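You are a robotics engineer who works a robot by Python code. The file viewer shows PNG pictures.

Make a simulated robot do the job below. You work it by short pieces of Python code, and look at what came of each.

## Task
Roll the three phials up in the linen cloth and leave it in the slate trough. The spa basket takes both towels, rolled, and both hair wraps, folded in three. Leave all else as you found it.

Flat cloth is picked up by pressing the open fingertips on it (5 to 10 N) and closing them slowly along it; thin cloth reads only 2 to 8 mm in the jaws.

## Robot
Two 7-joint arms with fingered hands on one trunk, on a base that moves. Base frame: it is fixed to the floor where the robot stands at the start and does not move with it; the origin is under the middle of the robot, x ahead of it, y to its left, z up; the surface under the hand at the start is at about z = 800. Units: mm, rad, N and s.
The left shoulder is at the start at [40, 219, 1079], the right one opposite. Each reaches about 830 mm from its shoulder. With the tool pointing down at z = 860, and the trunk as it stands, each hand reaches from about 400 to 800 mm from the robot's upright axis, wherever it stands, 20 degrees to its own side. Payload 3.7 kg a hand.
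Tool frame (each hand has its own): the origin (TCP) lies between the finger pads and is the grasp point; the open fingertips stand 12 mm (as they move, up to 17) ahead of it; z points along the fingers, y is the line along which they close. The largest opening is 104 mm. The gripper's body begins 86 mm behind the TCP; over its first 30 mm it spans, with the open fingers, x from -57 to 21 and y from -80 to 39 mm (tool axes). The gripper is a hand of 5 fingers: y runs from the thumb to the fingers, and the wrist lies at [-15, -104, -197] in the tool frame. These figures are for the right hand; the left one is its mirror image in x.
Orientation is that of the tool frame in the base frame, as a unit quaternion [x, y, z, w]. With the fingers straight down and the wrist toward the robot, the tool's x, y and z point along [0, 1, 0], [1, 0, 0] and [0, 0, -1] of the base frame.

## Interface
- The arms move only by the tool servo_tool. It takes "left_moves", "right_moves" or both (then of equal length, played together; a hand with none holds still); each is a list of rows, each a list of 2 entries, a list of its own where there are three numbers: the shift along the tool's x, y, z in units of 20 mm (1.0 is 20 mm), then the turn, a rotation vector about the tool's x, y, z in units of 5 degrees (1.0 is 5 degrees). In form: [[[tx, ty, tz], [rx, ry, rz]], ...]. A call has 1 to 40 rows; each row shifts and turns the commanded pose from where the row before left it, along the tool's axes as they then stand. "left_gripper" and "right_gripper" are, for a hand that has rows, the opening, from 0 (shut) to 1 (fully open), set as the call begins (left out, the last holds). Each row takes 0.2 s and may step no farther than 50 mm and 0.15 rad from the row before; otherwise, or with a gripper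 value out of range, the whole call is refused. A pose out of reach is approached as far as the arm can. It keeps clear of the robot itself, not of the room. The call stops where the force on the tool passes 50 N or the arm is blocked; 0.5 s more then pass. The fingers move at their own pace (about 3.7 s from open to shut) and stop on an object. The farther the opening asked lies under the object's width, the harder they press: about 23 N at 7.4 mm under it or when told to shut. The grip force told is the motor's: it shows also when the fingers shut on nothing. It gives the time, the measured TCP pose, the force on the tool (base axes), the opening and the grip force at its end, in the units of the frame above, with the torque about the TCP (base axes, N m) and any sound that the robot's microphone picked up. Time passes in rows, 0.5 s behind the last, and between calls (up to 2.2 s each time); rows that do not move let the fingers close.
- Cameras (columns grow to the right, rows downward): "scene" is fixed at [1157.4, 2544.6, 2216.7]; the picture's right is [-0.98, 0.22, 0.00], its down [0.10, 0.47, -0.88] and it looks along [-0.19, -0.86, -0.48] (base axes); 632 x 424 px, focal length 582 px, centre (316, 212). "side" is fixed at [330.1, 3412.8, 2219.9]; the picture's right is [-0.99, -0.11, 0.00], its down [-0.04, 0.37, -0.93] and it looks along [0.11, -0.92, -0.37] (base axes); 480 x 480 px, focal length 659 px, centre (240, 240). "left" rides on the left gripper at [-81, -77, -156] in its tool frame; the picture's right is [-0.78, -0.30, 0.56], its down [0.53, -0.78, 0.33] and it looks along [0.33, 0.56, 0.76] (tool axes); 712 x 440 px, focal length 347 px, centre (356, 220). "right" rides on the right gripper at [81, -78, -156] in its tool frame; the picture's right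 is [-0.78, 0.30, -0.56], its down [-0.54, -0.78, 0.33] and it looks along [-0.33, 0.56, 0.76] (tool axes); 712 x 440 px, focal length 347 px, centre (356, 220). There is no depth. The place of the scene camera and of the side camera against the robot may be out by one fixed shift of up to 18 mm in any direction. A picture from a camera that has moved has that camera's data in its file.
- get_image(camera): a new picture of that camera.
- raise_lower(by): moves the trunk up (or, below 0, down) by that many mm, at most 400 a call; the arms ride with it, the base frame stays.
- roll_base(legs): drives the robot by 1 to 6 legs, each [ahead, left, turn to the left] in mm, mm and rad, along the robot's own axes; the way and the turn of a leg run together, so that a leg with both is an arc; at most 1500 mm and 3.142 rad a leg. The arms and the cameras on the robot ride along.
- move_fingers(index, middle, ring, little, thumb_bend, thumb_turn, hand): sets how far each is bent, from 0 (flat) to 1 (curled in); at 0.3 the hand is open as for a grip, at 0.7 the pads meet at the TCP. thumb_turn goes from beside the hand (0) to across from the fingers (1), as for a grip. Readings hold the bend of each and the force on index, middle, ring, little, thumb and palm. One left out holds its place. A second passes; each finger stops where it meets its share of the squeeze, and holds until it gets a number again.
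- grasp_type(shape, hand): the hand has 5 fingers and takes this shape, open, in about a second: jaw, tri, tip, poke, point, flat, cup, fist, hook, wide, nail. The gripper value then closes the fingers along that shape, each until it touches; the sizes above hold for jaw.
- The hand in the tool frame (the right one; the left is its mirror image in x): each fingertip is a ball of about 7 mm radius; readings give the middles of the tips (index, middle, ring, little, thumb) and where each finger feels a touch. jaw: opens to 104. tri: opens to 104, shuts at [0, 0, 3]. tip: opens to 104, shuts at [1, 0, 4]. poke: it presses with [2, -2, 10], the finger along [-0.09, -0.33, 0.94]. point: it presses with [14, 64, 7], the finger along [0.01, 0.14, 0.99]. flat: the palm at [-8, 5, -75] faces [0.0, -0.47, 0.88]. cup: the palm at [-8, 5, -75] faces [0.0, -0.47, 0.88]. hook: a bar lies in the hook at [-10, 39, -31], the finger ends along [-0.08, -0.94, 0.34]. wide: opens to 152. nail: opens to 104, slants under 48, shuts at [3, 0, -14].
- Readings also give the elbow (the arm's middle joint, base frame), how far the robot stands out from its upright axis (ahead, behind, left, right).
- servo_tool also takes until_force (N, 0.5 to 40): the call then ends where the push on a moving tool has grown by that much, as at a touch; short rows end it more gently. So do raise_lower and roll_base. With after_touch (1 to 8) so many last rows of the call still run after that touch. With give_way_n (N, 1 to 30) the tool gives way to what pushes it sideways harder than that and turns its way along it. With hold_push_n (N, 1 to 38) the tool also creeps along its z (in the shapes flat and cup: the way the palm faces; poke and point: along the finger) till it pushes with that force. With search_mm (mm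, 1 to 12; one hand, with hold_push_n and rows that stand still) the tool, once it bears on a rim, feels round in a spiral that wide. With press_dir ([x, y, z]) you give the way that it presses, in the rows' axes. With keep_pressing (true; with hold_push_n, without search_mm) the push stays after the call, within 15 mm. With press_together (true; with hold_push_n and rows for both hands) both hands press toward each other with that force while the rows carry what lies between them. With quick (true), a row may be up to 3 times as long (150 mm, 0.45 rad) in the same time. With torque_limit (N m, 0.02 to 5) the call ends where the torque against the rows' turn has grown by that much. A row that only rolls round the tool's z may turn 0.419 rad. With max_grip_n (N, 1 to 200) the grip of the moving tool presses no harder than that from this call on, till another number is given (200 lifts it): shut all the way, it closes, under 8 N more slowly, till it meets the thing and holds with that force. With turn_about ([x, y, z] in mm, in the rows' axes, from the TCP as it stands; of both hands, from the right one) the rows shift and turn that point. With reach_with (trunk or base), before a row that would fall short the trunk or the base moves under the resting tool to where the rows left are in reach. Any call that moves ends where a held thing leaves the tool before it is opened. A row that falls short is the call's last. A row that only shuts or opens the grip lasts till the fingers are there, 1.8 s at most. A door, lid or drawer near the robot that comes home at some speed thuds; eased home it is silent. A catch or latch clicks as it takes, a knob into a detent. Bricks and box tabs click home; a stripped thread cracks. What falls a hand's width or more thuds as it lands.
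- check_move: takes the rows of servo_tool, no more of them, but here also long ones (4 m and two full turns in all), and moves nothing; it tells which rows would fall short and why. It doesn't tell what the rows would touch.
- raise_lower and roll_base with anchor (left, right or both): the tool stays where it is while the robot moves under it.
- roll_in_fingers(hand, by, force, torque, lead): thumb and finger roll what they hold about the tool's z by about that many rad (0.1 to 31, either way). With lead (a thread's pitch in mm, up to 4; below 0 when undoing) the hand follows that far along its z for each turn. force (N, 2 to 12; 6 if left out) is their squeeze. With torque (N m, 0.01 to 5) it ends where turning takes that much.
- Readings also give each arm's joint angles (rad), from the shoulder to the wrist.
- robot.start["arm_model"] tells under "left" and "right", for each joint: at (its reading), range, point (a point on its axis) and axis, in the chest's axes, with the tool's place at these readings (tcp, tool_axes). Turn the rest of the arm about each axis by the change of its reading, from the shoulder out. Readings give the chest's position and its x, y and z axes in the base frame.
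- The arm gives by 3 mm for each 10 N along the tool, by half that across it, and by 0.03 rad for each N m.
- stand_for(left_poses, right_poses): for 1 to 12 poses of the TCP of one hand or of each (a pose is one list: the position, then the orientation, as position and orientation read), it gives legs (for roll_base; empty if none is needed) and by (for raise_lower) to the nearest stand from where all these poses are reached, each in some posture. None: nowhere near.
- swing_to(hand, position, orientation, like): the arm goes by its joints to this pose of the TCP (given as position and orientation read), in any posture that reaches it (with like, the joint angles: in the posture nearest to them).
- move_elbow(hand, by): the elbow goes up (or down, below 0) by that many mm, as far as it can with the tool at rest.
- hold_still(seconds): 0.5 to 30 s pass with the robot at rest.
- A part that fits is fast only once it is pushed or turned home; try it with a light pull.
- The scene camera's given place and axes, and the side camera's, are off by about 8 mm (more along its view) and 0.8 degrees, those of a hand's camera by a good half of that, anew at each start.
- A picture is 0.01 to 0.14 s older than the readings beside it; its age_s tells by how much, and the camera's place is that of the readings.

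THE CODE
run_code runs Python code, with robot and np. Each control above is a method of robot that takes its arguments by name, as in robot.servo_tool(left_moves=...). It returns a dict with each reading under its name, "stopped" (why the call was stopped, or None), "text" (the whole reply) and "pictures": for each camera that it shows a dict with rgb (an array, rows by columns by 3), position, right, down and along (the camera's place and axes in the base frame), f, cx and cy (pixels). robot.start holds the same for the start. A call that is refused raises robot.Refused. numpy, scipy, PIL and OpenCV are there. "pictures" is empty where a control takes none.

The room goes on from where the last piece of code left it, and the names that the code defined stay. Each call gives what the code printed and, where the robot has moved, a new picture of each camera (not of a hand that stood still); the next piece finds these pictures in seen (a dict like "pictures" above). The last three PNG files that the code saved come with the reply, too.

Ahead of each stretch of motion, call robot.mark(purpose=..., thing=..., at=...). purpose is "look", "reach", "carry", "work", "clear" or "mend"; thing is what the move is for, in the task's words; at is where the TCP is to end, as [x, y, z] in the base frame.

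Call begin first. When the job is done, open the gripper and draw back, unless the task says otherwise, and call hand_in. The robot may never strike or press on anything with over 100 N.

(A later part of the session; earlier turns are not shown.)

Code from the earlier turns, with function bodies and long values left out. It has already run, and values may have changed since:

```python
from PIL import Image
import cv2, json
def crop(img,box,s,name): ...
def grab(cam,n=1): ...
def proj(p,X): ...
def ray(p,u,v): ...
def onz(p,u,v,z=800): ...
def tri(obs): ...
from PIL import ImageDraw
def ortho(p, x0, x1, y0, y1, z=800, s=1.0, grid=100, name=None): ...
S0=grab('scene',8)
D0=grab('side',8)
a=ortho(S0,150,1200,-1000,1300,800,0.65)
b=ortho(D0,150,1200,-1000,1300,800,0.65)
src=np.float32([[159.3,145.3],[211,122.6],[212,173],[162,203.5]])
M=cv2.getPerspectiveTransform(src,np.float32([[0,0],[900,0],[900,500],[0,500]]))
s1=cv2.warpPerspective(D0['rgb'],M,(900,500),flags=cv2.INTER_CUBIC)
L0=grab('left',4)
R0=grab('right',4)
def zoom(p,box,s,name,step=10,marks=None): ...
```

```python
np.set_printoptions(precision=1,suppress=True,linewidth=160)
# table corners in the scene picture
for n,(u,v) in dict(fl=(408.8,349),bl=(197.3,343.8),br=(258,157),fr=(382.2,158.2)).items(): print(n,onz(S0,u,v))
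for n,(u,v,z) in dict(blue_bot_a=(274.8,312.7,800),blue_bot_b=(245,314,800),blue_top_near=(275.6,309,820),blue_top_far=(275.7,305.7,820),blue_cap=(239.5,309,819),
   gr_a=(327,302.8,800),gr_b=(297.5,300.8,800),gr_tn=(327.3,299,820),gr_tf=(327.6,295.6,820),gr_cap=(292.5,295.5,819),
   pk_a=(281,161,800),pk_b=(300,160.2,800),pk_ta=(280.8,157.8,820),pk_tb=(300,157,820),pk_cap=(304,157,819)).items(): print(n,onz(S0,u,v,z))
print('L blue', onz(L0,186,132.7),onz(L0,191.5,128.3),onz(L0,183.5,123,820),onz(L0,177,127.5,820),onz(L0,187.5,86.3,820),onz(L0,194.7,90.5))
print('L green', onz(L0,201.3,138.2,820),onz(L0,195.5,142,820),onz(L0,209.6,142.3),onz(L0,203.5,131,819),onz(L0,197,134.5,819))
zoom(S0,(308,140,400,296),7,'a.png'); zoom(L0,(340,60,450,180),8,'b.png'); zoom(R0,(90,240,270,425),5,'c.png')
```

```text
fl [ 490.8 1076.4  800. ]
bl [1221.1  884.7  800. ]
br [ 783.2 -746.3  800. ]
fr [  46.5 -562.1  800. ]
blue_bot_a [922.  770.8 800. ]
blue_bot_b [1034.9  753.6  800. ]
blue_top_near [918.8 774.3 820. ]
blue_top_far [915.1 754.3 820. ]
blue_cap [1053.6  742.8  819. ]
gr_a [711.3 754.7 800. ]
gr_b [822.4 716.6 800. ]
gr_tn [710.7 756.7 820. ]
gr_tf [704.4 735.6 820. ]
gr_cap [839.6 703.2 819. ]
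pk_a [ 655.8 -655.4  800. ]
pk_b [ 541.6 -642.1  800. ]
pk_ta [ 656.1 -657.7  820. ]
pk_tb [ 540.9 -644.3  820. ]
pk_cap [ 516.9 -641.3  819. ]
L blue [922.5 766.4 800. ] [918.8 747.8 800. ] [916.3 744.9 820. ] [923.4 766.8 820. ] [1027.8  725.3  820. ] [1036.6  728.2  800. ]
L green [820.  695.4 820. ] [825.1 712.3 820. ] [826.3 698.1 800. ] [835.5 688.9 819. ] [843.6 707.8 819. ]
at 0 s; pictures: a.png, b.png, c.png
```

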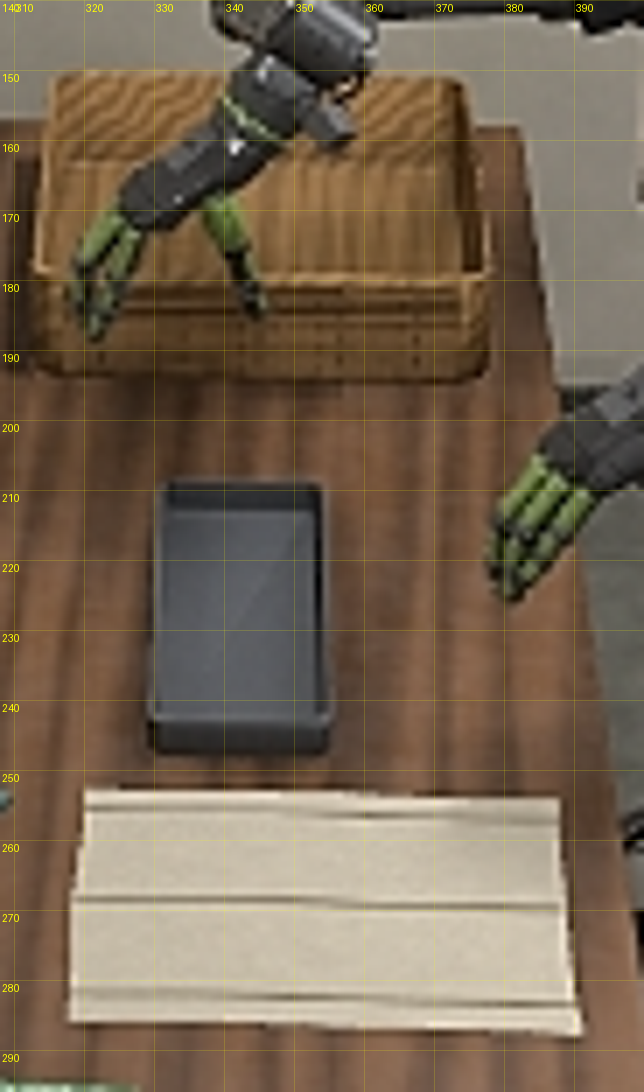

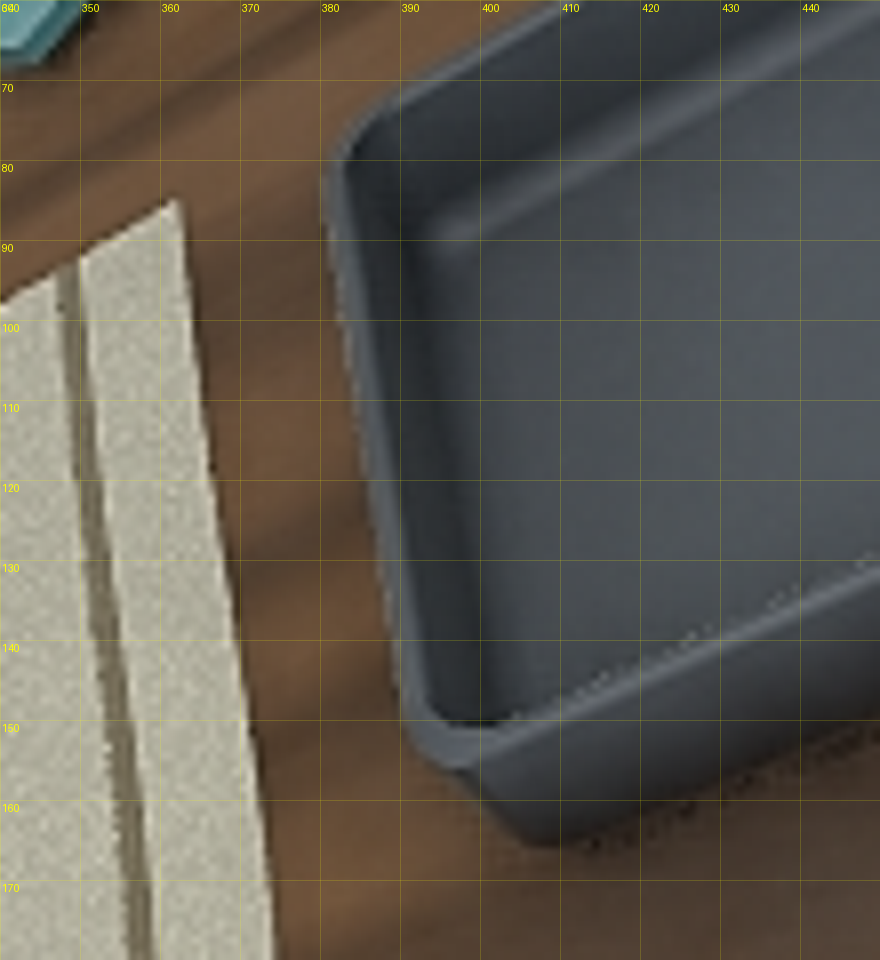

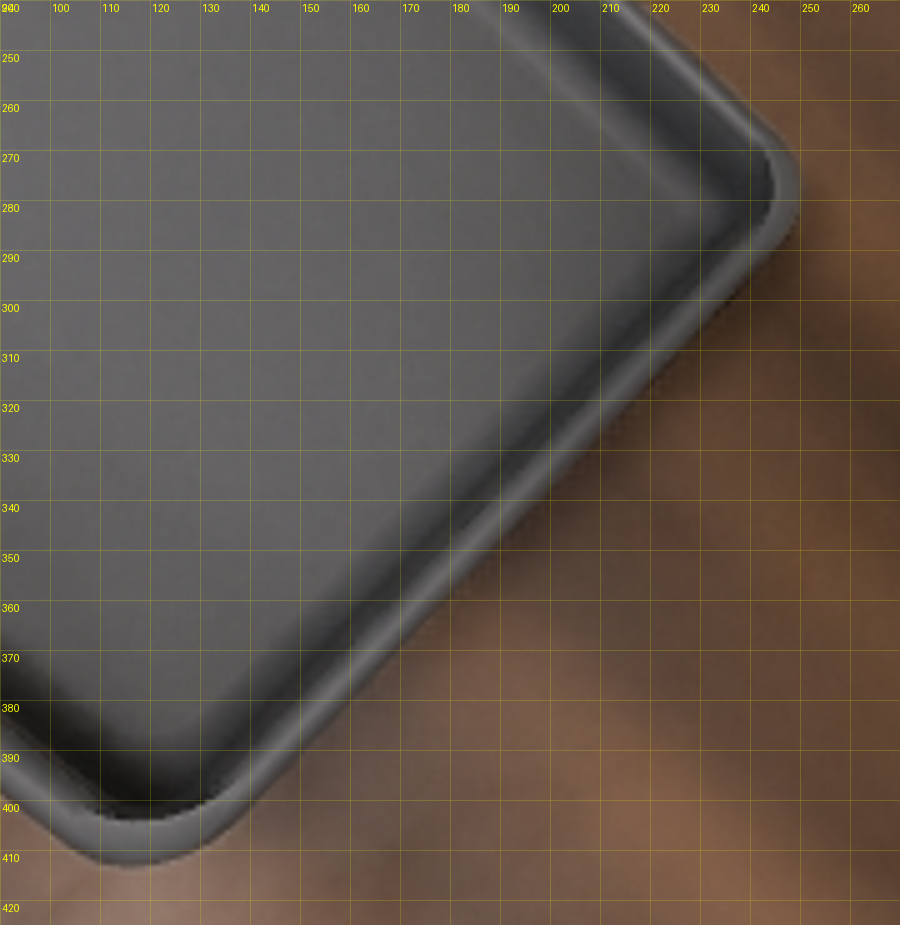

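```python
from scipy.spatial.transform import Rotation as Ro, Slerp, RotationSpline
from scipy.interpolate import CubicSpline, PchipInterpolator
TH=np.radians(-15.1); RT=Ro.from_euler('z',TH).as_matrix()
def B(p): return np.asarray(p,float)@RT.T      # table -> base
def T(p): return np.asarray(p,float)@RT        # base -> table
R0m=np.array([[0,1,0],[1,0,0],[0,0,-1.]]).T
def ori(yaw=0,pitch=0,roll=0):
    return (Ro.from_euler('z',yaw,degrees=True)*Ro.from_euler('y',-pitch,degrees=True)*Ro.from_euler('x',roll,degrees=True)).as_matrix()@R0m
def ypr(R):
    e=Ro.from_matrix(R@R0m.T).as_euler('ZYX',degrees=True); return np.array([e[0],-e[1],e[2]])
ST=dict(robot.start); LOG=[]
def pose(h,r=None):
    r=r or ST
    return T(r[h+'_position']), RT.T@Ro.from_quat(r[h+'_orientation']).as_matrix()
def camT(p):
    q=dict(p)
    for k in('position','right','down','along'): q[k]=T(p[k])
    return q
def basepose(r=None):
    x,y,a=(r or ST)['robot x, y, heading']; p=T([x,y,0]); return p[0],p[1],a-TH
TIPS=[]
def upd(r,show=True):
    for k,v in r.items():
        if k not in('pictures',): ST[k]=v
    LOG.append({k:v for k,v in r.items() if k!='pictures'})
    for h in('left','right'):
        if h+'_fingertips' in r: TIPS.append((h,r[h+'_shape'],r[h+'_grip_width'],np.array(r[h+'_fingertips']),np.array(r[h+'_finger forces'])))
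    if show: status(r)
    return r
def status(r=None):
    r=r or ST
    bp=basepose()
    print('t=%.1f'%ST['t'],'stopped:',r.get('stopped'),'| base u,v,deg %.0f %.0f %.1f'%(bp[0],bp[1],np.degrees(bp[2])),'chest z %.0f'%ST['chest position'][2])
    for h in('left','right'):
        p,R=pose(h)
        print(' ',h[0].upper(),p,'ypr',ypr(R),'F',T(ST[h+'_force']),'w',ST[h+'_grip_width'],'gf',ST[h+'_grip_force'],'ff',ST[h+'_finger forces'],'elb',T(ST[h+'_elbow']).round())
    known=('t:','left_','right_','trunk travel','robot x','stands out','chest ')
    for l in r.get('text','').split('\n'):
        if l and not l.startswith(known): print('   >',l)
def torows(p0,R0,seq):
    rows=[];p,R=p0,R0
    for q,Q in seq:
        rows.append([(R.T@(q-p)/20).tolist(),(Ro.from_matrix(R.T@Q).as_rotvec(degrees=True)/5).tolist()]); p,R=q,Q
    return rows
def chk(h,wps):
    p,R=pose(h); r=robot.check_move(**{h+'_moves':torows(p,R,[(np.array(a,float),b) for a,b in wps])}); 
    return r['text']
# arm model
AM=robot.start['arm_model']
def fk(h,q,full=False):
    m=AM[h]; R=np.eye(3); t=np.zeros(3); pts=[];axs=[]
    for i in range(7):
        a=np.array(m['axis'][i]);a=a/np.linalg.norm(a);c=np.array(m['point'][i])
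        pts.append(R@c+t);axs.append(R@a)
        Ri=Ro.from_rotvec(a*(q[i]-m['at'][i])).as_matrix()
        t=R@(c-Ri@c)+t; R=R@Ri
    p=R@np.array(m['tcp'])+t; Rt=R@np.array(m['tool_axes']).T
    return (p,Rt,np.array(pts),np.array(axs)) if full else (p,Rt)
ST0=camT(S0)
for n,(u,v,z) in dict(fl=(408.8,349,800),bl=(197.3,343.8,800),br=(258,157,800),fr=(382.2,158.2,800),l1=(320.2,252.7,802),l2=(387.8,254,802),l3=(391.2,288,802),l4=(317.8,286,802),
   tr1=(329,247.3,800),tr2=(355,247.7,800),tr3=(329,242.5,826),tr4=(355,242.5,826),tr5=(330.6,208.3,826),tr6=(354.5,208.5,826),
   b1=(313,193.5,800),b2=(378,194.3,800),b3=(313,178.5,890),b4=(378,179,890),b5=(315.5,150,890),b6=(374.5,151,890),pa=(280.8,157.8,820),pb=(304,157,819)).items(): print(n,onz(ST0,u,v,z))
status()
print(chk('right',[([600,-150,990],ori(-40)),([738,-484,900],ori(-81.5)),([738,-484,818],ori(-81.5))]))
print(chk('right',[([600,-150,990],ori(40)),([738,-484,900],ori(98.5)),([738,-484,818],ori(98.5))]))
```

```text
fl [ 193.5 1167.1  800. ]
bl [ 948.4 1172.3  800. ]
br [ 950.5 -516.5  800. ]
fr [ 191.4 -530.6  800. ]
l1 [530.1 553.2 802. ]
l2 [227.7 551.  802. ]
l3 [230.5 807.2 802. ]
l4 [530.8 806.3 802. ]
tr1 [491.8 502.9 800. ]
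tr2 [373.3 501.2 800. ]
tr3 [492.1 503.4 826. ]
tr4 [374.1 498.3 826. ]
tr5 [491.6 175.5 826. ]
tr6 [371.5 172.5 826. ]
b1 [590.4 -36.7 800. ]
b2 [241.5 -42.1 800. ]
b3 [590.2 -35.  890. ]
b4 [246.  -43.6 890. ]
b5 [ 594.  -426.5  890. ]
b6 [ 247.2 -426.1  890. ]
pa [ 804.8 -464.1  820. ]
pb [ 666.1 -484.5  819. ]
t=0.0 stopped: None | base u,v,deg -2 1 15.2 chest z 1078
  L [214.  497.6 946.8] ypr [14.6 -0.2 -0.2] F [0. 0. 0.] w 103.6 gf 0.0 ff [0.0, 0.0, 0.0, 0.0, 0.0, 0.0] elb [-121.  501.  964.]
  R [480.7 161.3 949.4] ypr [14.9 -0.   0.2] F [0. 0. 0.] w 103.6 gf 0.0 ff [0.0, 0.1, 0.0, 0.0, 0.1, 0.0] elb [ 411. -167. 1074.]
right hand would fall short: row 2, 3 (row 2: the arm is stretched; short by 35.0 mm and 0.07 rad; no clear posture reaches the last pose from here; it does with the base 100.0 mm ahead and 0.0 to the left; it does with the tool turned by [-0.052, -0.524, 0.0] rad about the base axes; with reach_with the robot looks for a place from which the rows are in reach)
right fingertips at the last pose, as now bent (base frame): [[585.0, -719.0, 815.0], [568.0, -718.0, 814.0], [551.0, -716.0, 818.0], [536.0, -712.0, 837.0], [592.0, -602.0, 816.0]]
right hand would fall short: row 2, 3 (row 2: joint 7 at its end (1 is at the shoulder); short by 373.0 mm and 1.012 rad; no clear posture reaches the last pose from here; it does with the base 212.0 mm ahead and -212.0 to the left; with reach_with the robot looks for a place from which the rows are in reach)
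right fingertips at the last pose, as now bent (base frame): [[586.0, -602.0, 815.0], [603.0, -603.0, 814.0], [620.0, -605.0, 818.0], [635.0, -609.0, 837.0], [579.0, -719.0, 816.0]]
at 0 s; pictures: scene, side
```

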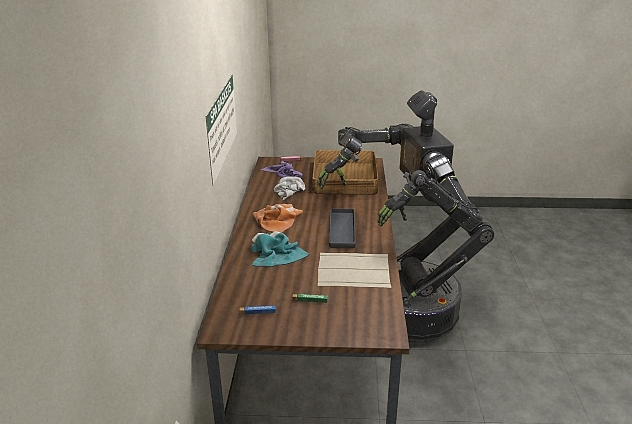

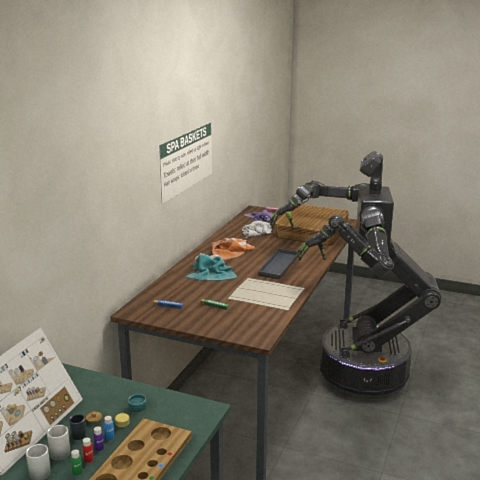

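```python
from scipy.optimize import least_squares
def side_ortho(p,v,u0,u1,z0,z1,s,name):
    W=int((u1-u0)*s);H=int((z1-z0)*s)
    uu=u1-(np.arange(W)+.5)/s; zz=z1-(np.arange(H)+.5)/s
    X=np.stack(np.broadcast_arrays(uu[None,:],v,zz[:,None]),-1).astype(float)
    uv=proj(p,X).astype(np.float32)
    im=Image.fromarray(cv2.remap(p['rgb'],uv[...,0]-.5,uv[...,1]-.5,cv2.INTER_CUBIC)); d=ImageDraw.Draw(im,'RGBA')
    for u in np.arange(np.ceil(u0/100)*100,u1,100): d.line([((u1-u)*s,0),((u1-u)*s,H)],fill=(255,255,0,70)); d.text(((u1-u)*s+2,2),str(int(u)),fill=(255,255,0,255))
    for z in np.arange(np.ceil(z0/100)*100,z1,100): d.line([(0,(z1-z)*s),(W,(z1-z)*s)],fill=(255,255,0,70)); d.text((2,(z1-z)*s+2),str(int(z)),fill=(255,255,0,255))
    im.save(name)
side_ortho(ST0,50,-450,450,100,1400,0.9,'a.png'); side_ortho(camT(D0),50,-450,450,100,1400,0.9,'b.png')
def _rv(a,ang):
    K=np.array([[0,-a[2],a[1]],[a[2],0,-a[0]],[-a[1],a[0],0]]); return np.eye(3)+np.sin(ang)*K+(1-np.cos(ang))*K@K
for h in AM:
    AM[h]['_a']=[np.array(a)/np.linalg.norm(a) for a in AM[h]['axis']]; AM[h]['_c']=[np.array(c) for c in AM[h]['point']]
    U_,_,V_=np.linalg.svd(np.array(AM[h]['tool_axes']).T); AM[h]['_R']=U_@V_
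def fk(h,q):
    m=AM[h]; R=np.eye(3); t=np.zeros(3); pts=[];axs=[]
    for i in range(7):
        a=m['_a'][i];c=m['_c'][i]; pts.append(R@c+t);axs.append(R@a)
        Ri=_rv(a,q[i]-m['at'][i]); t=R@(c-Ri@c)+t; R=R@Ri
    return R@np.array(m['tcp'])+t, R@m['_R'], np.array(pts), np.array(axs)
def ik_step(h,q,p,R,it=30):
    lim=np.array(AM[h]['range']); mid=lim.mean(1); half=(lim[:,1]-lim[:,0])/2
    q=np.array(q,float)
    for k in range(it):
        pp,RR,pts,ax=fk(h,q)
        e=np.r_[(p-pp)/300,Ro.from_matrix(R@RR.T).as_rotvec()]
        J=np.vstack([np.cross(ax,pp-pts).T/300,ax.T])
        Jp=J.T@np.linalg.inv(J@J.T+1e-4*np.eye(6))
        x=(q-mid)/half; g=-0.15*x**7/half
        dq=Jp@e+(np.eye(7)-Jp@J)@g*(k<it-5)
        dq*=min(1,0.3/(np.abs(dq).max()+1e-9))
        q=np.clip(q+dq,lim[:,0]+.02,lim[:,1]-.02)
    pp,RR,pts,ax=fk(h,q)
    return q,np.linalg.norm(p-pp),np.linalg.norm(Ro.from_matrix(R@RR.T).as_rotvec()),pts
def sim(h,wps,base,cz=1078,q0=None,n=6,verbose=True):
    # base=(u,v,deg); wps table frame; follows from q0
    Rb=Ro.from_euler('z',base[2],degrees=True).as_matrix(); c=np.array([base[0],base[1],cz])
    q=np.array(q0 if q0 is not None else ST[h+'_joint angles']); p,R,_,_=fk(h,q); out=[]
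    for a,Q in wps:
        a=Rb.T@(np.array(a,float)-c); Q=Rb.T@Q; sl=Slerp([0,1],Ro.from_matrix([R,Q]))
        for s in np.linspace(0,1,n+1)[1:]:
            q,ep,er,pts=ik_step(h,q,p+(a-p)*s,sl(s).as_matrix(),12 if s<1 else 30)
        p,R=a,Q
        lim=np.array(AM[h]['range']); mg=np.minimum(q-lim[:,0],lim[:,1]-q)
        out.append((ep,er,mg.min()))
        if verbose: print('  err %.0f %.2f'%(ep,er),'q',np.array2string(q,precision=2),'margin %.2f j%d'%(mg.min(),mg.argmin()+1),'elbow',(Rb@pts[3]+c).round(),'wrist',(Rb@pts[5]+c).round())
    return q,out
def lean(yaw,l,ax=0):
    # tool with this yaw, then leaned by l degrees so that it points toward heading ax
    a=np.radians(ax); return Ro.from_rotvec(np.radians(-l)*np.array([-np.sin(a),np.cos(a),0])).as_matrix()@ori(yaw)
for base in [(0,-200,15),(20,-250,15),(20,-300,0)]:
  for yaw,l in [(-81.5,20),(98.5,20)]:
    print(base,yaw,l); sim('right',[([560,base[1]-100,980],ori(yaw/2)),([700,-474,818],lean(yaw,l,8.5))],base)
```

```text
(0, -200, 15) -81.5 20
  err 0 0.00 q [ 2.04  0.67 -1.89  1.76 -1.81  1.76 -1.19] margin 0.25 j6 elbow [ 369. -518. 1191.] wrist [ 471. -243. 1177.]
  err 0 0.00 q [ 1.64  0.79 -1.97  1.27 -2.14  1.42 -0.72] margin 0.59 j6 elbow [ 378. -548. 1086.] wrist [ 604. -383.  998.]
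(0, -200, 15) 98.5 20
  err 1 0.02 q [ 1.58  1.03 -1.26  1.76 -1.59  1.24 -2.98] margin 0.02 j7 elbow [ 335. -612. 1086.] wrist [ 503. -389. 1177.]
  err 153 2.01 q [ 1.45  0.58 -0.85  0.35 -1.56  1.51 -2.98] margin 0.02 j7 elbow [ 401. -488. 1060.] wrist [ 692. -514. 1083.]
(20, -250, 15) -81.5 20
  err 0 0.00 q [ 2.08  0.68 -1.91  1.83 -1.77  1.77 -1.13] margin 0.24 j6 elbow [ 384. -573. 1198.] wrist [ 471. -293. 1177.]
  err 0 0.00 q [ 1.67  0.72 -2.    1.36 -2.11  1.49 -0.6 ] margin 0.52 j6 elbow [ 407. -578. 1094.] wrist [ 604. -383.  998.]
(20, -250, 15) 98.5 20
  err 0 0.00 q [ 1.58  1.07 -1.25  1.84 -1.6   1.25 -2.95] margin 0.05 j7 elbow [ 348. -670. 1085.] wrist [ 503. -439. 1177.]
  err 129 2.17 q [ 1.52  0.43 -0.84  0.05 -1.57  1.47 -2.98] margin 0.02 j4 elbow [ 431. -491. 1077.] wrist [ 719. -543. 1061.]
(20, -300, 0) -81.5 20
  err 0 0.00 q [ 1.97  0.33 -1.8   1.57 -1.8   1.69 -1.26] margin 0.31 j6 elbow [ 342. -606. 1194.] wrist [ 471. -343. 1177.]
  err 0 0.00 q [ 1.58  0.15 -1.95  0.89 -2.04  1.44 -0.75] margin 0.55 j2 elbow [ 375. -550. 1075.] wrist [ 604. -383.  998.]
(20, -300, 0) 98.5 20
  err 3 0.09 q [ 1.61  0.67 -1.31  1.59 -1.58  1.22 -2.98] margin 0.02 j7 elbow [ 320. -702. 1093.] wrist [ 503. -489. 1177.]
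  err 187 1.96 q [ 1.57 -0.05 -0.98  0.05 -1.51  1.41 -2.98] margin 0.02 j4 elbow [ 375. -489. 1091.] wrist [ 668. -477. 1090.]
at 0 s; pictures: a.png, b.png
```

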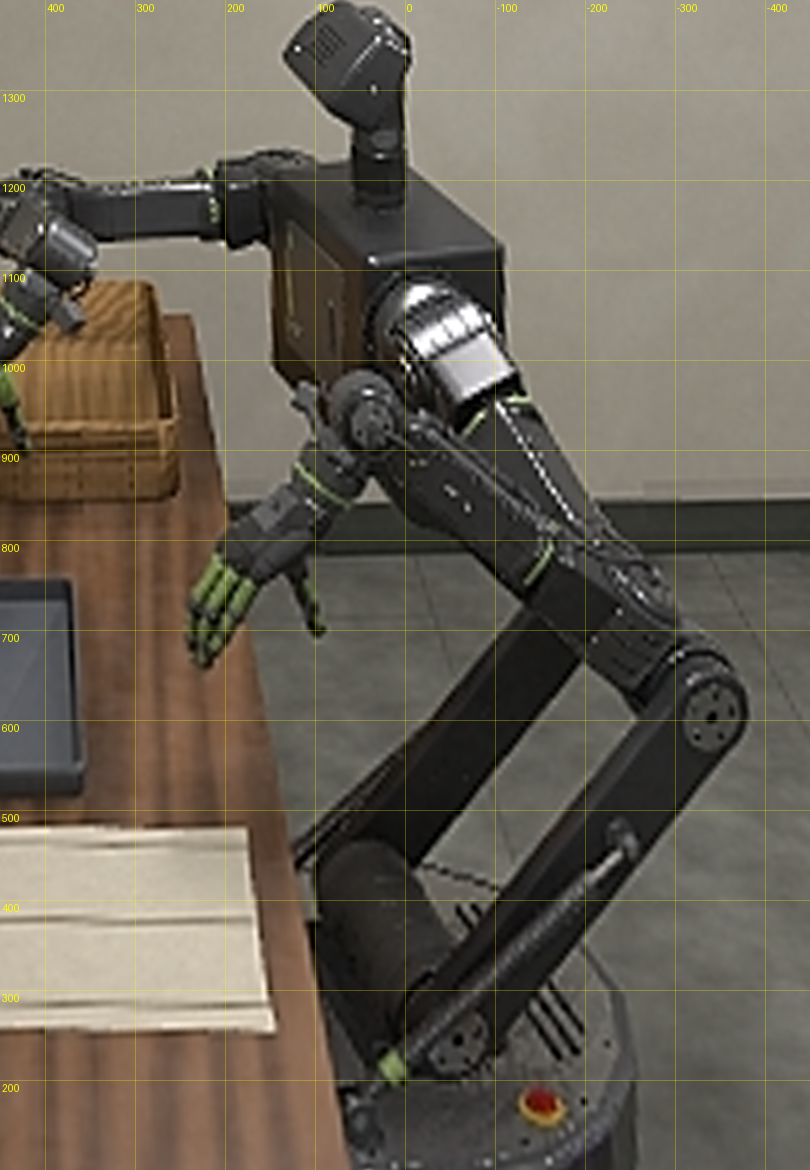

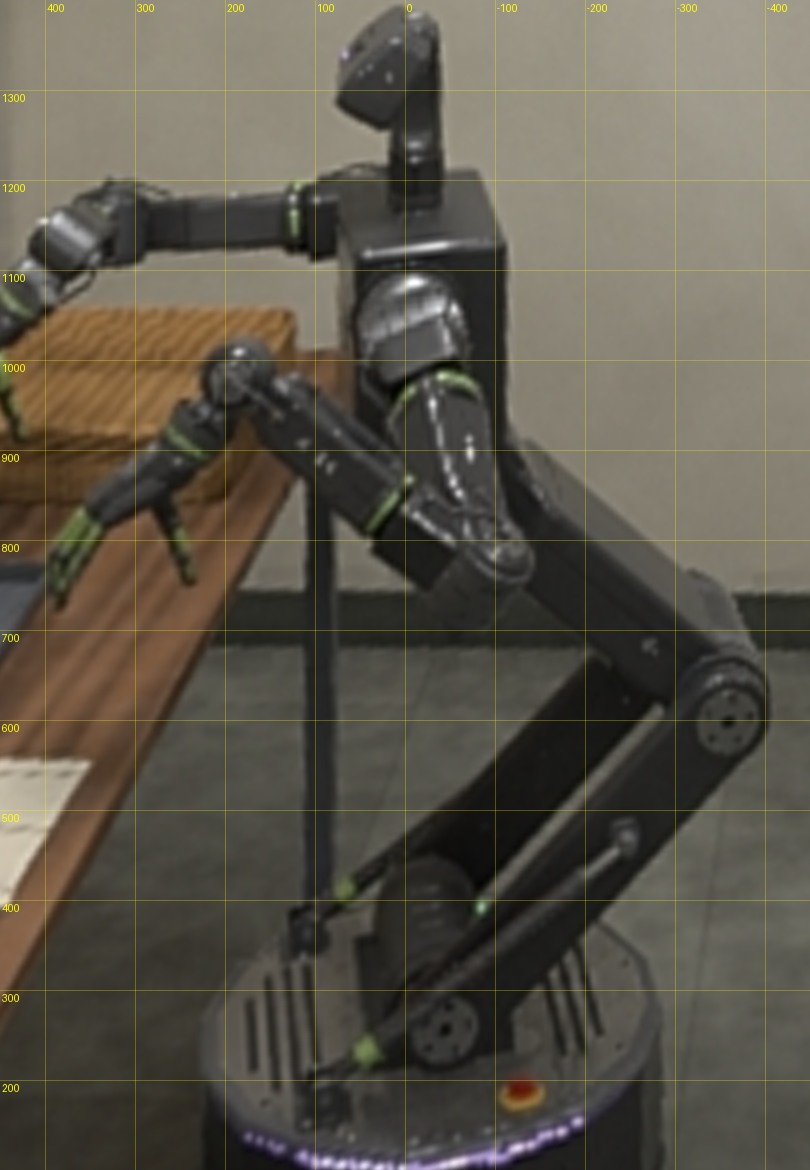

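```python
qg=[1.2,0.6,-1.0,1.3,1.2,-1.4,0.5]
for base in [(60,-200,15),(70,-210,25)]:
  for yaw,l in [(98.5,10),(98.5,20)]:
    print(base,yaw,l); sim('right',[([690,-474,900],lean(yaw,l,8.5)),([736,-474,818],lean(yaw,l,8.5))],base,q0=qg)
print('at green')
for base in [(60,780,0),(60,800,-10),(70,750,-15)]:
    print(base)
    sim('right',[([559,860,900],lean(86,15,-4)),([559,860,818],lean(86,15,-4)),([559,900,818],lean(86,0,-4)),([365,678,830],ori(0))],base,q0=qg)
    sim('left',[([600,983,930],lean(-45,10,5)),([756,983,818],lean(-84,15,6)),([559,940,818],lean(-94,15,-4)),([559,900,818],lean(-94,0,-4)),([365,678,830],ori(0))],base)
```

```text
(60, -200, 15) 98.5 10
  err 0 0.00 q [ 1.27  0.97 -0.89  0.96  1.82 -1.64 -1.54] margin 0.37 j6 elbow [ 400. -601. 1033.] wrist [ 686. -580. 1097.]
  err 0 0.00 q [ 1.34  0.71 -1.    0.37  1.79 -1.58 -1.9 ] margin 0.33 j4 elbow [ 444. -526. 1030.] wrist [ 732. -580. 1015.]
(60, -200, 15) 98.5 20
  err 0 0.00 q [ 1.12  1.09 -0.78  1.18  1.84 -1.46 -1.56] margin 0.55 j6 elbow [ 371. -629. 1021.] wrist [ 653. -585. 1091.]
  err 0 0.00 q [ 1.12  0.89 -0.84  0.8   1.8  -1.4  -1.82] margin 0.60 j6 elbow [ 405. -583.  999.] wrist [ 699. -585. 1009.]
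(70, -210, 25) 98.5 10
  err 0 0.00 q [ 0.99  1.33 -0.73  1.23  1.97 -1.53 -1.46] margin 0.47 j6 elbow [ 403. -635. 1041.] wrist [ 686. -580. 1097.]
  err 0 0.00 q [ 1.01  1.13 -0.82  0.89  1.89 -1.49 -1.69] margin 0.52 j6 elbow [ 439. -591. 1010.] wrist [ 732. -580. 1015.]
(70, -210, 25) 98.5 20
  err 0 0.00 q [ 0.83  1.47 -0.71  1.4   2.08 -1.28 -1.56] margin 0.73 j6 elbow [ 371. -661. 1059.] wrist [ 653. -585. 1091.]
  err 0 0.00 q [ 0.81  1.25 -0.71  1.11  1.98 -1.27 -1.74] margin 0.74 j6 elbow [ 408. -624. 1011.] wrist [ 699. -585. 1009.]
at green
(60, 780, 0)
  err 0 0.00 q [ 1.32  0.24 -1.19  1.56  1.27 -1.2  -0.36] margin 0.64 j2 elbow [ 404.  501. 1009.] wrist [ 515.  758. 1094.]
  err 0 0.00 q [ 1.2   0.26 -1.28  1.54  1.18 -1.05 -0.39] margin 0.66 j2 elbow [391. 496. 970.] wrist [ 515.  758. 1012.]
  err 0 0.00 q [ 1.24  0.07 -1.25  1.19  1.46 -1.14 -0.51] margin 0.48 j2 elbow [402. 554. 982.] wrist [ 567.  795. 1015.]
  err 38 0.13 q [ 1.3   0.65 -1.6   2.49  0.67 -1.88  1.84] margin 0.02 j4 elbow [ 354.  384. 1006.] wrist [ 294.  671. 1017.]
  err 0 0.00 q [-0.87  2.3   0.71  1.8   1.9  -0.44 -0.1 ] margin 0.27 j2 elbow [ 277. 1225. 1211.] wrist [ 504. 1065. 1115.]
  err 225 0.35 q [-1.13  2.55  0.86  0.76  2.84 -0.92 -1.74] margin 0.02 j1 elbow [ 350. 1162. 1183.] wrist [ 643. 1173. 1186.]
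  err 14 0.03 q [-1.13  2.41  0.73  1.67  2.63 -0.53 -1.58] margin 0.02 j1 elbow [ 327. 1199. 1170.] wrist [ 531. 1047. 1024.]
  err 57 0.11 q [-1.13  2.55  0.77  1.45  2.78 -0.79 -1.47] margin 0.02 j1 elbow [ 350. 1163. 1182.] wrist [ 581. 1028. 1062.]
  err 597 1.88 q [-1.13  2.55  1.9   2.49  2.84  1.99 -2.85] margin 0.02 j1 elbow [ 343. 1159. 1202.] wrist [ 244.  884. 1223.]
(60, 800, -10)
  err 0 0.00 q [ 1.35  0.07 -1.21  1.41  1.35 -1.18 -0.51] margin 0.47 j2 elbow [ 366.  518. 1015.] wrist [ 515.  758. 1094.]
  err 0 0.00 q [ 1.23  0.09 -1.32  1.39  1.28 -1.03 -0.55] margin 0.49 j2 elbow [355. 515. 978.] wrist [ 515.  758. 1012.]
  err 0 0.00 q [ 1.29 -0.12 -1.31  0.99  1.57 -1.14 -0.69] margin 0.28 j2 elbow [367. 580. 998.] wrist [ 567.  795. 1015.]
  err 10 0.03 q [ 1.32  0.59 -1.59  2.49  0.68 -1.74  1.67] margin 0.02 j4 elbow [ 294.  372. 1009.] wrist [ 269.  664. 1025.]
  err 0 0.00 q [-0.64  2.1   0.5   1.96  1.66 -0.48  0.14] margin 0.46 j2 elbow [ 296. 1251. 1206.] wrist [ 504. 1065. 1115.]
  err 143 0.24 q [-1.13  2.51  0.75  0.91  2.84 -0.83 -1.71] margin 0.02 j1 elbow [ 408. 1138. 1179.] wrist [ 694. 1085. 1138.]
  err 0 0.00 q [-1.03  2.2   0.6   1.84  2.45 -0.46 -1.4 ] margin 0.12 j1 elbow [ 352. 1223. 1166.] wrist [ 530. 1047. 1012.]
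  err 10 0.02 q [-1.13  2.38  0.71  1.62  2.65 -0.7  -1.34] margin 0.02 j1 elbow [ 392. 1174. 1168.] wrist [ 582. 1003. 1024.]
  err 570 1.83 q [-1.13  2.55  1.86  2.49  2.84  1.99 -2.73] margin 0.02 j1 elbow [ 405. 1124. 1201.] wrist [ 264.  867. 1216.]
(70, 750, -15)
  err 0 0.00 q [ 1.4  -0.16 -1.29  1.24  1.37 -1.12 -0.51] margin 0.24 j2 elbow [ 365.  514. 1032.] wrist [ 515.  758. 1094.]
  err 0 0.00 q [ 1.31 -0.14 -1.44  1.22  1.35 -0.95 -0.54] margin 0.26 j2 elbow [ 358.  511. 1000.] wrist [ 515.  758. 1012.]
  err 10 0.02 q [ 1.36 -0.38 -1.43  0.72  1.71 -1.08 -0.77] margin 0.02 j2 elbow [ 357.  585. 1021.] wrist [ 570.  787. 1014.]
  err 0 0.00 q [ 1.53  0.28 -1.76  2.41  0.78 -1.67  1.89] margin 0.10 j4 elbow [ 332.  381. 1061.] wrist [ 261.  663. 1027.]
  err 0 0.00 q [-0.3   1.66  0.36  2.01  1.58 -0.82 -0.06] margin 0.50 j4 elbow [ 273. 1247. 1109.] wrist [ 504. 1065. 1115.]
  err 96 0.17 q [-1.13  2.29  0.68  0.97  2.84 -0.86 -1.79] margin 0.02 j1 elbow [ 421. 1118. 1159.] wrist [ 705. 1083. 1095.]
  err 0 0.00 q [-0.77  1.91  0.37  1.91  2.32 -0.57 -1.43] margin 0.38 j1 elbow [ 328. 1213. 1147.] wrist [ 530. 1047. 1012.]
  err 0 0.00 q [-1.01  2.11  0.58  1.73  2.55 -0.75 -1.36] margin 0.14 j1 elbow [ 383. 1166. 1157.] wrist [ 581. 1003. 1015.]
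  err 558 1.84 q [-1.13  2.55  1.91  2.49  2.84  1.99 -2.74] margin 0.02 j1 elbow [ 442. 1043. 1202.] wrist [ 274.  803. 1224.]
at 0 s; pictures: none, as the robot has not moved
```

```python
def mark(purpose,thing,at): robot.mark(purpose=purpose,thing=thing,at=[float(x) for x in B(at)])
def leg_to(frm,to):
    u,v,a=frm; th=np.radians(to[2])-a; d=np.array([to[0]-u,to[1]-v]); c,s=np.cos(a),np.sin(a); d=np.array([c*d[0]+s*d[1],-s*d[0]+c*d[1]])
    if abs(th)>1e-4: d=np.linalg.solve(np.array([[np.sin(th),-(1-np.cos(th))],[1-np.cos(th),np.sin(th)]])/th,d)
    return [float(d[0]),float(d[1]),float(th)]
def drive(*tos,**kw):
    f=basepose(); legs=[]
    for t in tos: legs.append(leg_to(f,t)); f=(t[0],t[1],np.radians(t[2]))
    return upd(robot.roll_base(legs=legs,**kw))
def quatB(R): return Ro.from_matrix(RT@R).as_quat().tolist()
def swing(h,p,R,like): return upd(robot.swing_to(hand=h,position=B(p).tolist(),orientation=quatB(R),like=[float(x) for x in like]))
Rp=lean(98.5,15,8.5)
q,_=sim('right',[([705,-474,900],Rp)],(68,-200,15.2),q0=qg)
mark('reach','pink phial',[705,-474,900])
drive((68,-200,15.2))
R1=camT(grab('right',2)); L1=camT(grab('left',2))
Image.fromarray(R1['rgb']).save('a.png')
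try:
    swing('right',[705,-474,900],Rp,q)
except robot.Refused as e: print('refused',e)
print(ST['right_joint angles'])
```

```text
err 0 0.00 q [ 1.21  1.01 -0.84  1.03  1.82 -1.56 -1.56] margin 0.45 j6 elbow [ 400. -610. 1027.] wrist [ 684. -583. 1094.]
t=2.1 stopped: None | base u,v,deg 69 -201 15.3 chest z 1078
  L [283.9 295.8 947.7] ypr [14.7 -0.3 -0.2] F [ 0.1 -0.3 -0.2] w 103.6 gf 0.2 ff [0.0, 0.0, 0.0, 0.0, 0.0, 0.0] elb [-51. 300. 965.]
  R [551.3 -39.9 949. ] ypr [14.9 -0.   0.2] F [ 0.2  0.1 -0.1] w 103.6 gf 0.1 ff [0.1, 0.0, 0.0, 0.0, 0.0, 0.0] elb [ 482. -366. 1074.]
t=8.5 stopped: None | base u,v,deg 69 -201 15.3 chest z 1077
  L [283.3 295.9 947.6] ypr [14.7 -0.2 -0.2] F [ 0.2 -0.  -0.2] w 103.6 gf 0.0 ff [0.0, 0.0, 0.0, 0.0, 0.0, 0.0] elb [-51. 300. 964.]
  R [ 705.1 -473.7  900. ] ypr [ 98.6  -0.1 -14.9] F [-0.1 -0.   0. ] w 102.0 gf 0.1 ff [0.0, 0.0, 0.1, 0.0, 0.0, 0.1] elb [ 401. -610. 1026.]
[1.199, 1.019, -0.813, 1.045, 1.813, -1.567, -1.559]
at 9 s; pictures: scene, right, left, side, a.png
```

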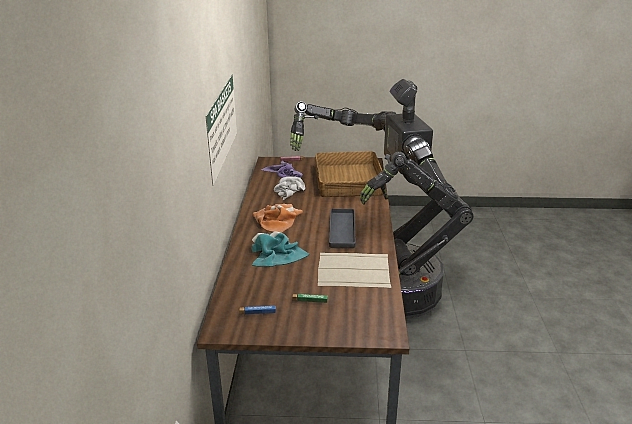

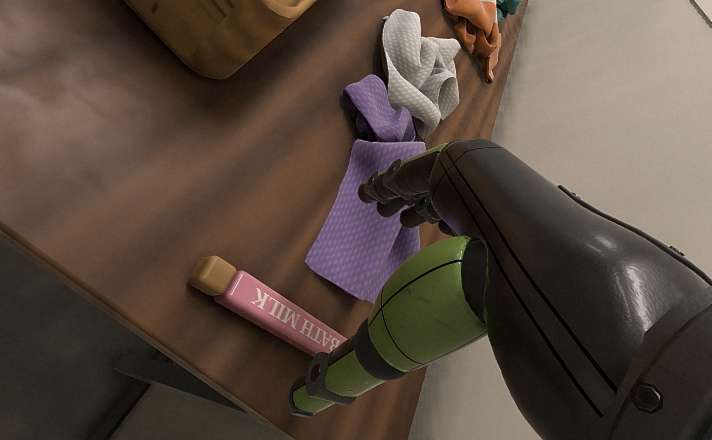

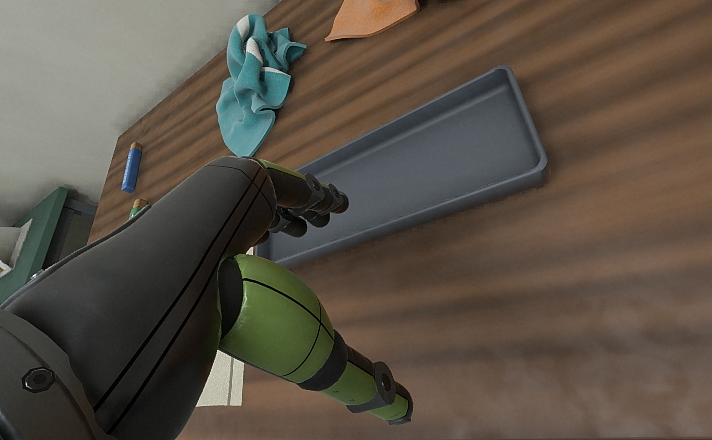

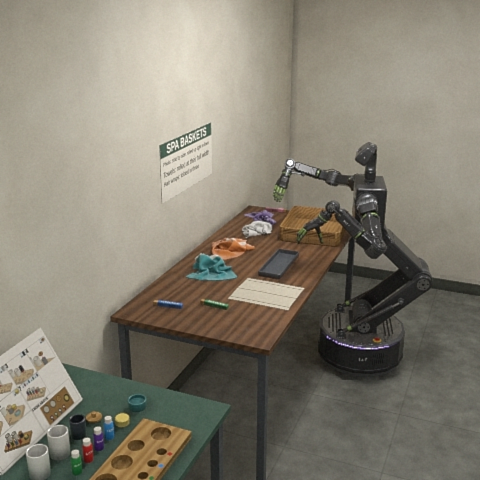

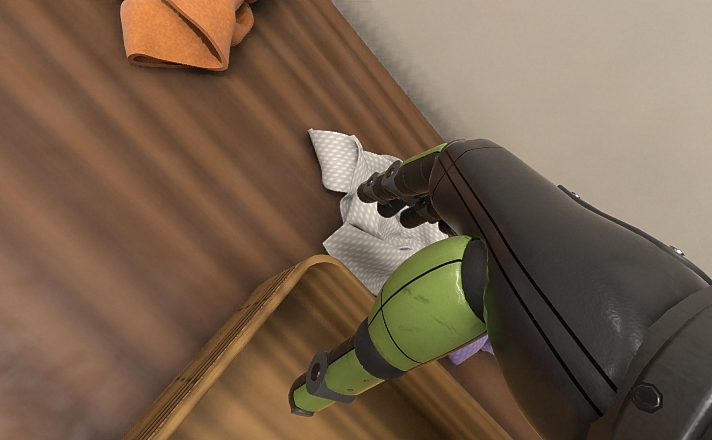

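```python
def cam(c,n=1): return camT(grab(c,n))
R2=cam('right',2); L2=cam('left',2)
ortho(R2,620,900,-560,-360,820,4,grid=20,name='a.png')
ortho(R2,560,950,-540,50,803,2.2,grid=50,name='b.png')
zoom(R2,(180,240,380,380),6,'c.png')
```

```text
at 9 s; pictures: a.png, b.png, c.png
```

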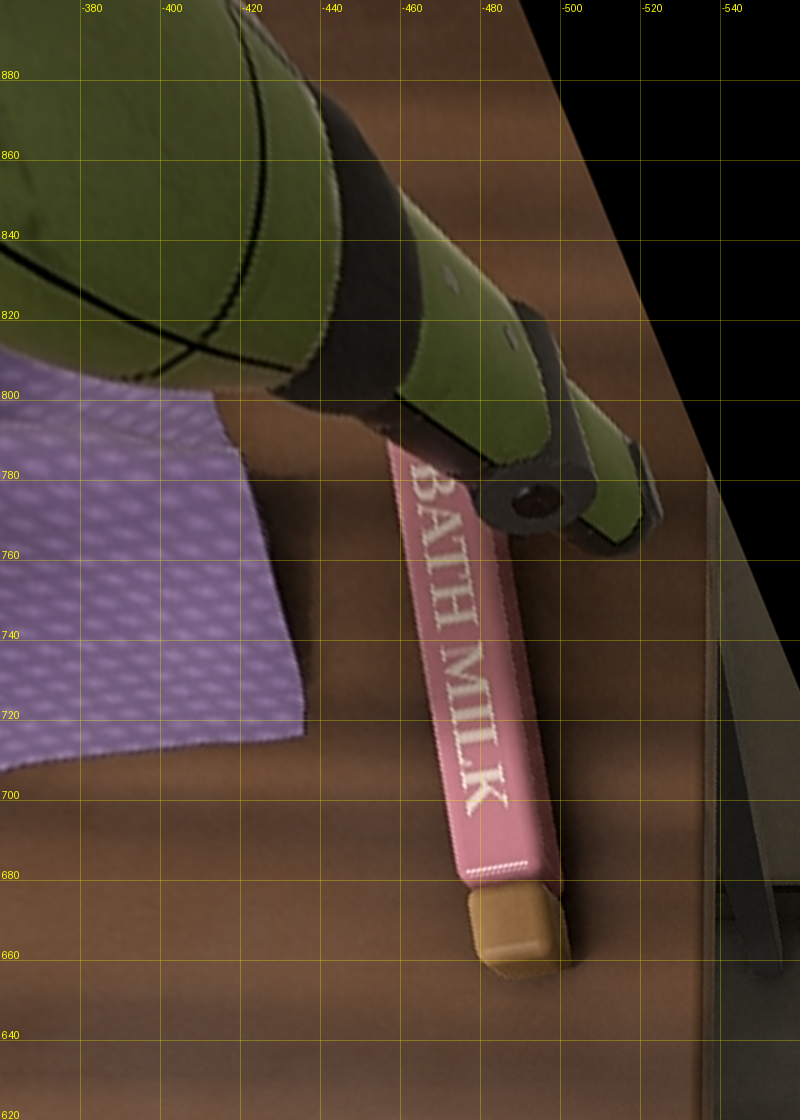

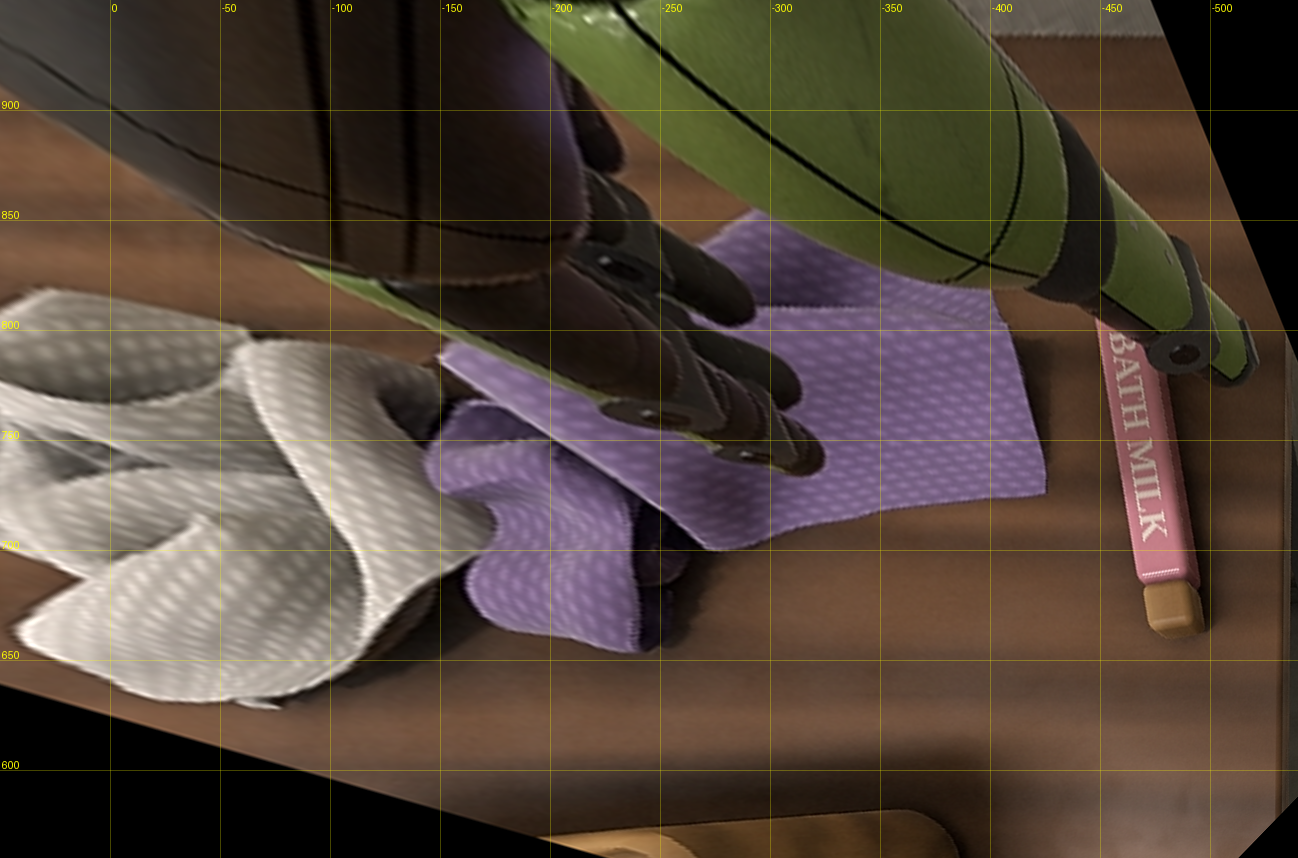

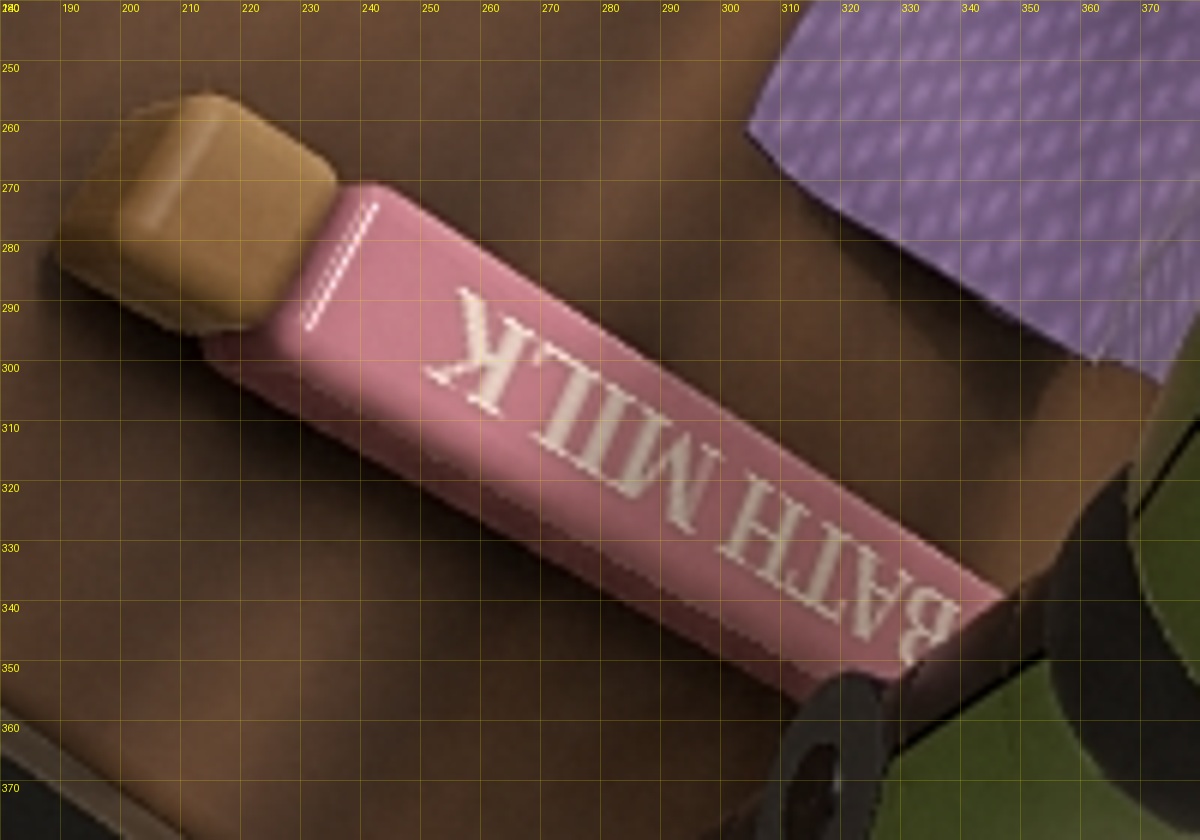

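```python
def plan(paths,v=180,acc=450,n=None,starts=None):
    hs=list(paths); W={}
    for h in hs:
        p0,R0=(starts[h] if starts else pose(h)); w=[(p0,R0)]
        for a in paths[h]:
            w.append((np.array(a[0],float), a[1] if a[1] is not None else w[-1][1]))
        W[h]=w
    m=len(W[hs[0]]); assert all(len(W[h])==m for h in hs)
    s=[0]
    for i in range(1,m):
        d=max(max(np.linalg.norm(W[h][i][0]-W[h][i-1][0]),300*Ro.from_matrix(W[h][i][1]@W[h][i-1][1].T).magnitude()) for h in hs)
        s.append(s[-1]+max(d,0.5))
    s=np.array(s); ss=np.linspace(0,s[-1],600); F={}
    for h in hs:
        Rm=W[h][m//2][1]
        rv=np.array([Ro.from_matrix(w[1]@Rm.T).as_rotvec() for w in W[h]])
        F[h]=(PchipInterpolator(s,np.array([w[0] for w in W[h]])),PchipInterpolator(s,rv),Rm)
    dl=np.max([np.maximum(np.linalg.norm(np.diff(F[h][0](ss),axis=0),axis=1),300*np.linalg.norm(np.diff(F[h][1](ss),axis=0),axis=1)) for h in hs],0)+1e-6
    l=np.r_[0,np.cumsum(dl)]; Lt=l[-1]
    v=min(v,np.sqrt(Lt*acc)); Tt=Lt/v+v/acc
    N=n or max(1,int(np.ceil(Tt/0.2))); t=np.arange(1,N+1)/N*Tt; ta=v/acc
    x=np.where(t<ta,.5*acc*t*t,np.where(t>Tt-ta,Lt-.5*acc*(Tt-t)**2,.5*v*ta+v*(t-ta)))
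    sk=np.interp(x,l,ss)
    return {h:[(F[h][0](a),Ro.from_rotvec(F[h][1](a)).as_matrix()@F[h][2]) for a in sk] for h in hs}
def play(seqs,gl=None,gr=None,still=0,pre=0,show=True,check=True,**kw):
    args={}
    for h,sq in seqs.items():
        p,R=pose(h); Z=[[0,0,0],[0,0,0]]
        args[h+'_moves']=[Z]*pre+torows(p,R,sq)+[Z]*still
    N=len(next(iter(args.values())))
    assert N<=40,N
    if check and any(len(s) for s in seqs.values()):
        t=robot.check_move(**args)['text']
        if 'fall short' in t: print(t); raise RuntimeError('would fall short')
    if gl is not None: args['left_gripper']=float(gl)
    if gr is not None: args['right_gripper']=float(gr)
    return upd(robot.servo_tool(**args,**kw),show)
def go(L=None,R=None,v=180,acc=450,n=None,**kw):
    paths={}
    if L is not None: paths['left']=L
    if R is not None: paths['right']=R
    return play(plan(paths,v,acc,n),**kw)
def grip(gl=None,gr=None,rows=1,**kw):
    seqs={}
    if gl is not None: seqs['left']=[]
    if gr is not None: seqs['right']=[]
    return play(seqs,gl,gr,still=rows,**kw)
def shape(h,s): return upd(robot.grasp_type(shape=s,hand=h),False)
def tipsT(h):
    p,R=pose(h); return p+np.array(ST[h+'_fingertips'])@R.T
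Rp=lean(99,13,9)
mark('reach','pink phial',[735,-475.5,820])
shape('right','tri'); print(ST['right_fingertips'],ST['right_bend'])
go(R=[([725,-476,862],Rp),([734,-475.5,832],Rp)],v=40,gr=0.44)
print(ST['right_fingertips'],ST['right_bend']); print(tipsT('right'))
```

```text
[[8.7, 57.1, 3.0], [-9.1, 58.8, 3.5], [-25.4, -6.9, -50.7], [-35.8, -9.4, -57.2], [-0.5, -59.7, 1.7]] [0.31, 0.3, 0.92, 0.93, 0.3, 0.97]
t=11.9 stopped: None | base u,v,deg 69 -201 15.3 chest z 1077
  L [283.5 296.  947.6] ypr [14.7 -0.2 -0.2] F [ 0.1 -0.3 -0.3] w 103.6 gf 0.1 ff [0.1, 0.0, 0.1, 0.0, 0.0, 0.0] elb [-51. 300. 964.]
  R [ 734.  -475.4  831.8] ypr [ 99.1   0.2 -13.3] F [-0.1 -0.1  0.3] w 45.2 gf 0.1 ff [0.0, 0.0, 0.1, 0.0, 0.0, 0.0] elb [ 427. -570. 1010.]
   > right joints allow a turn about the tool's z of: [4.363, -0.349]
[[8.8, 29.2, 4.1], [-9.3, 30.1, 3.9], [-25.4, -6.9, -54.9], [-36.4, -7.6, -62.1], [0.3, -30.3, 2.6]] [0.53, 0.53, 0.95, 0.96, 0.53, 1.0]
[[ 721.8 -447.8  825.9]
 [ 739.  -444.1  830.3]
 [ 747.  -480.5  891. ]
 [ 756.1 -479.8  900.6]
 [ 739.1 -505.3  829.1]]
at 12 s; pictures: scene, right, side
```

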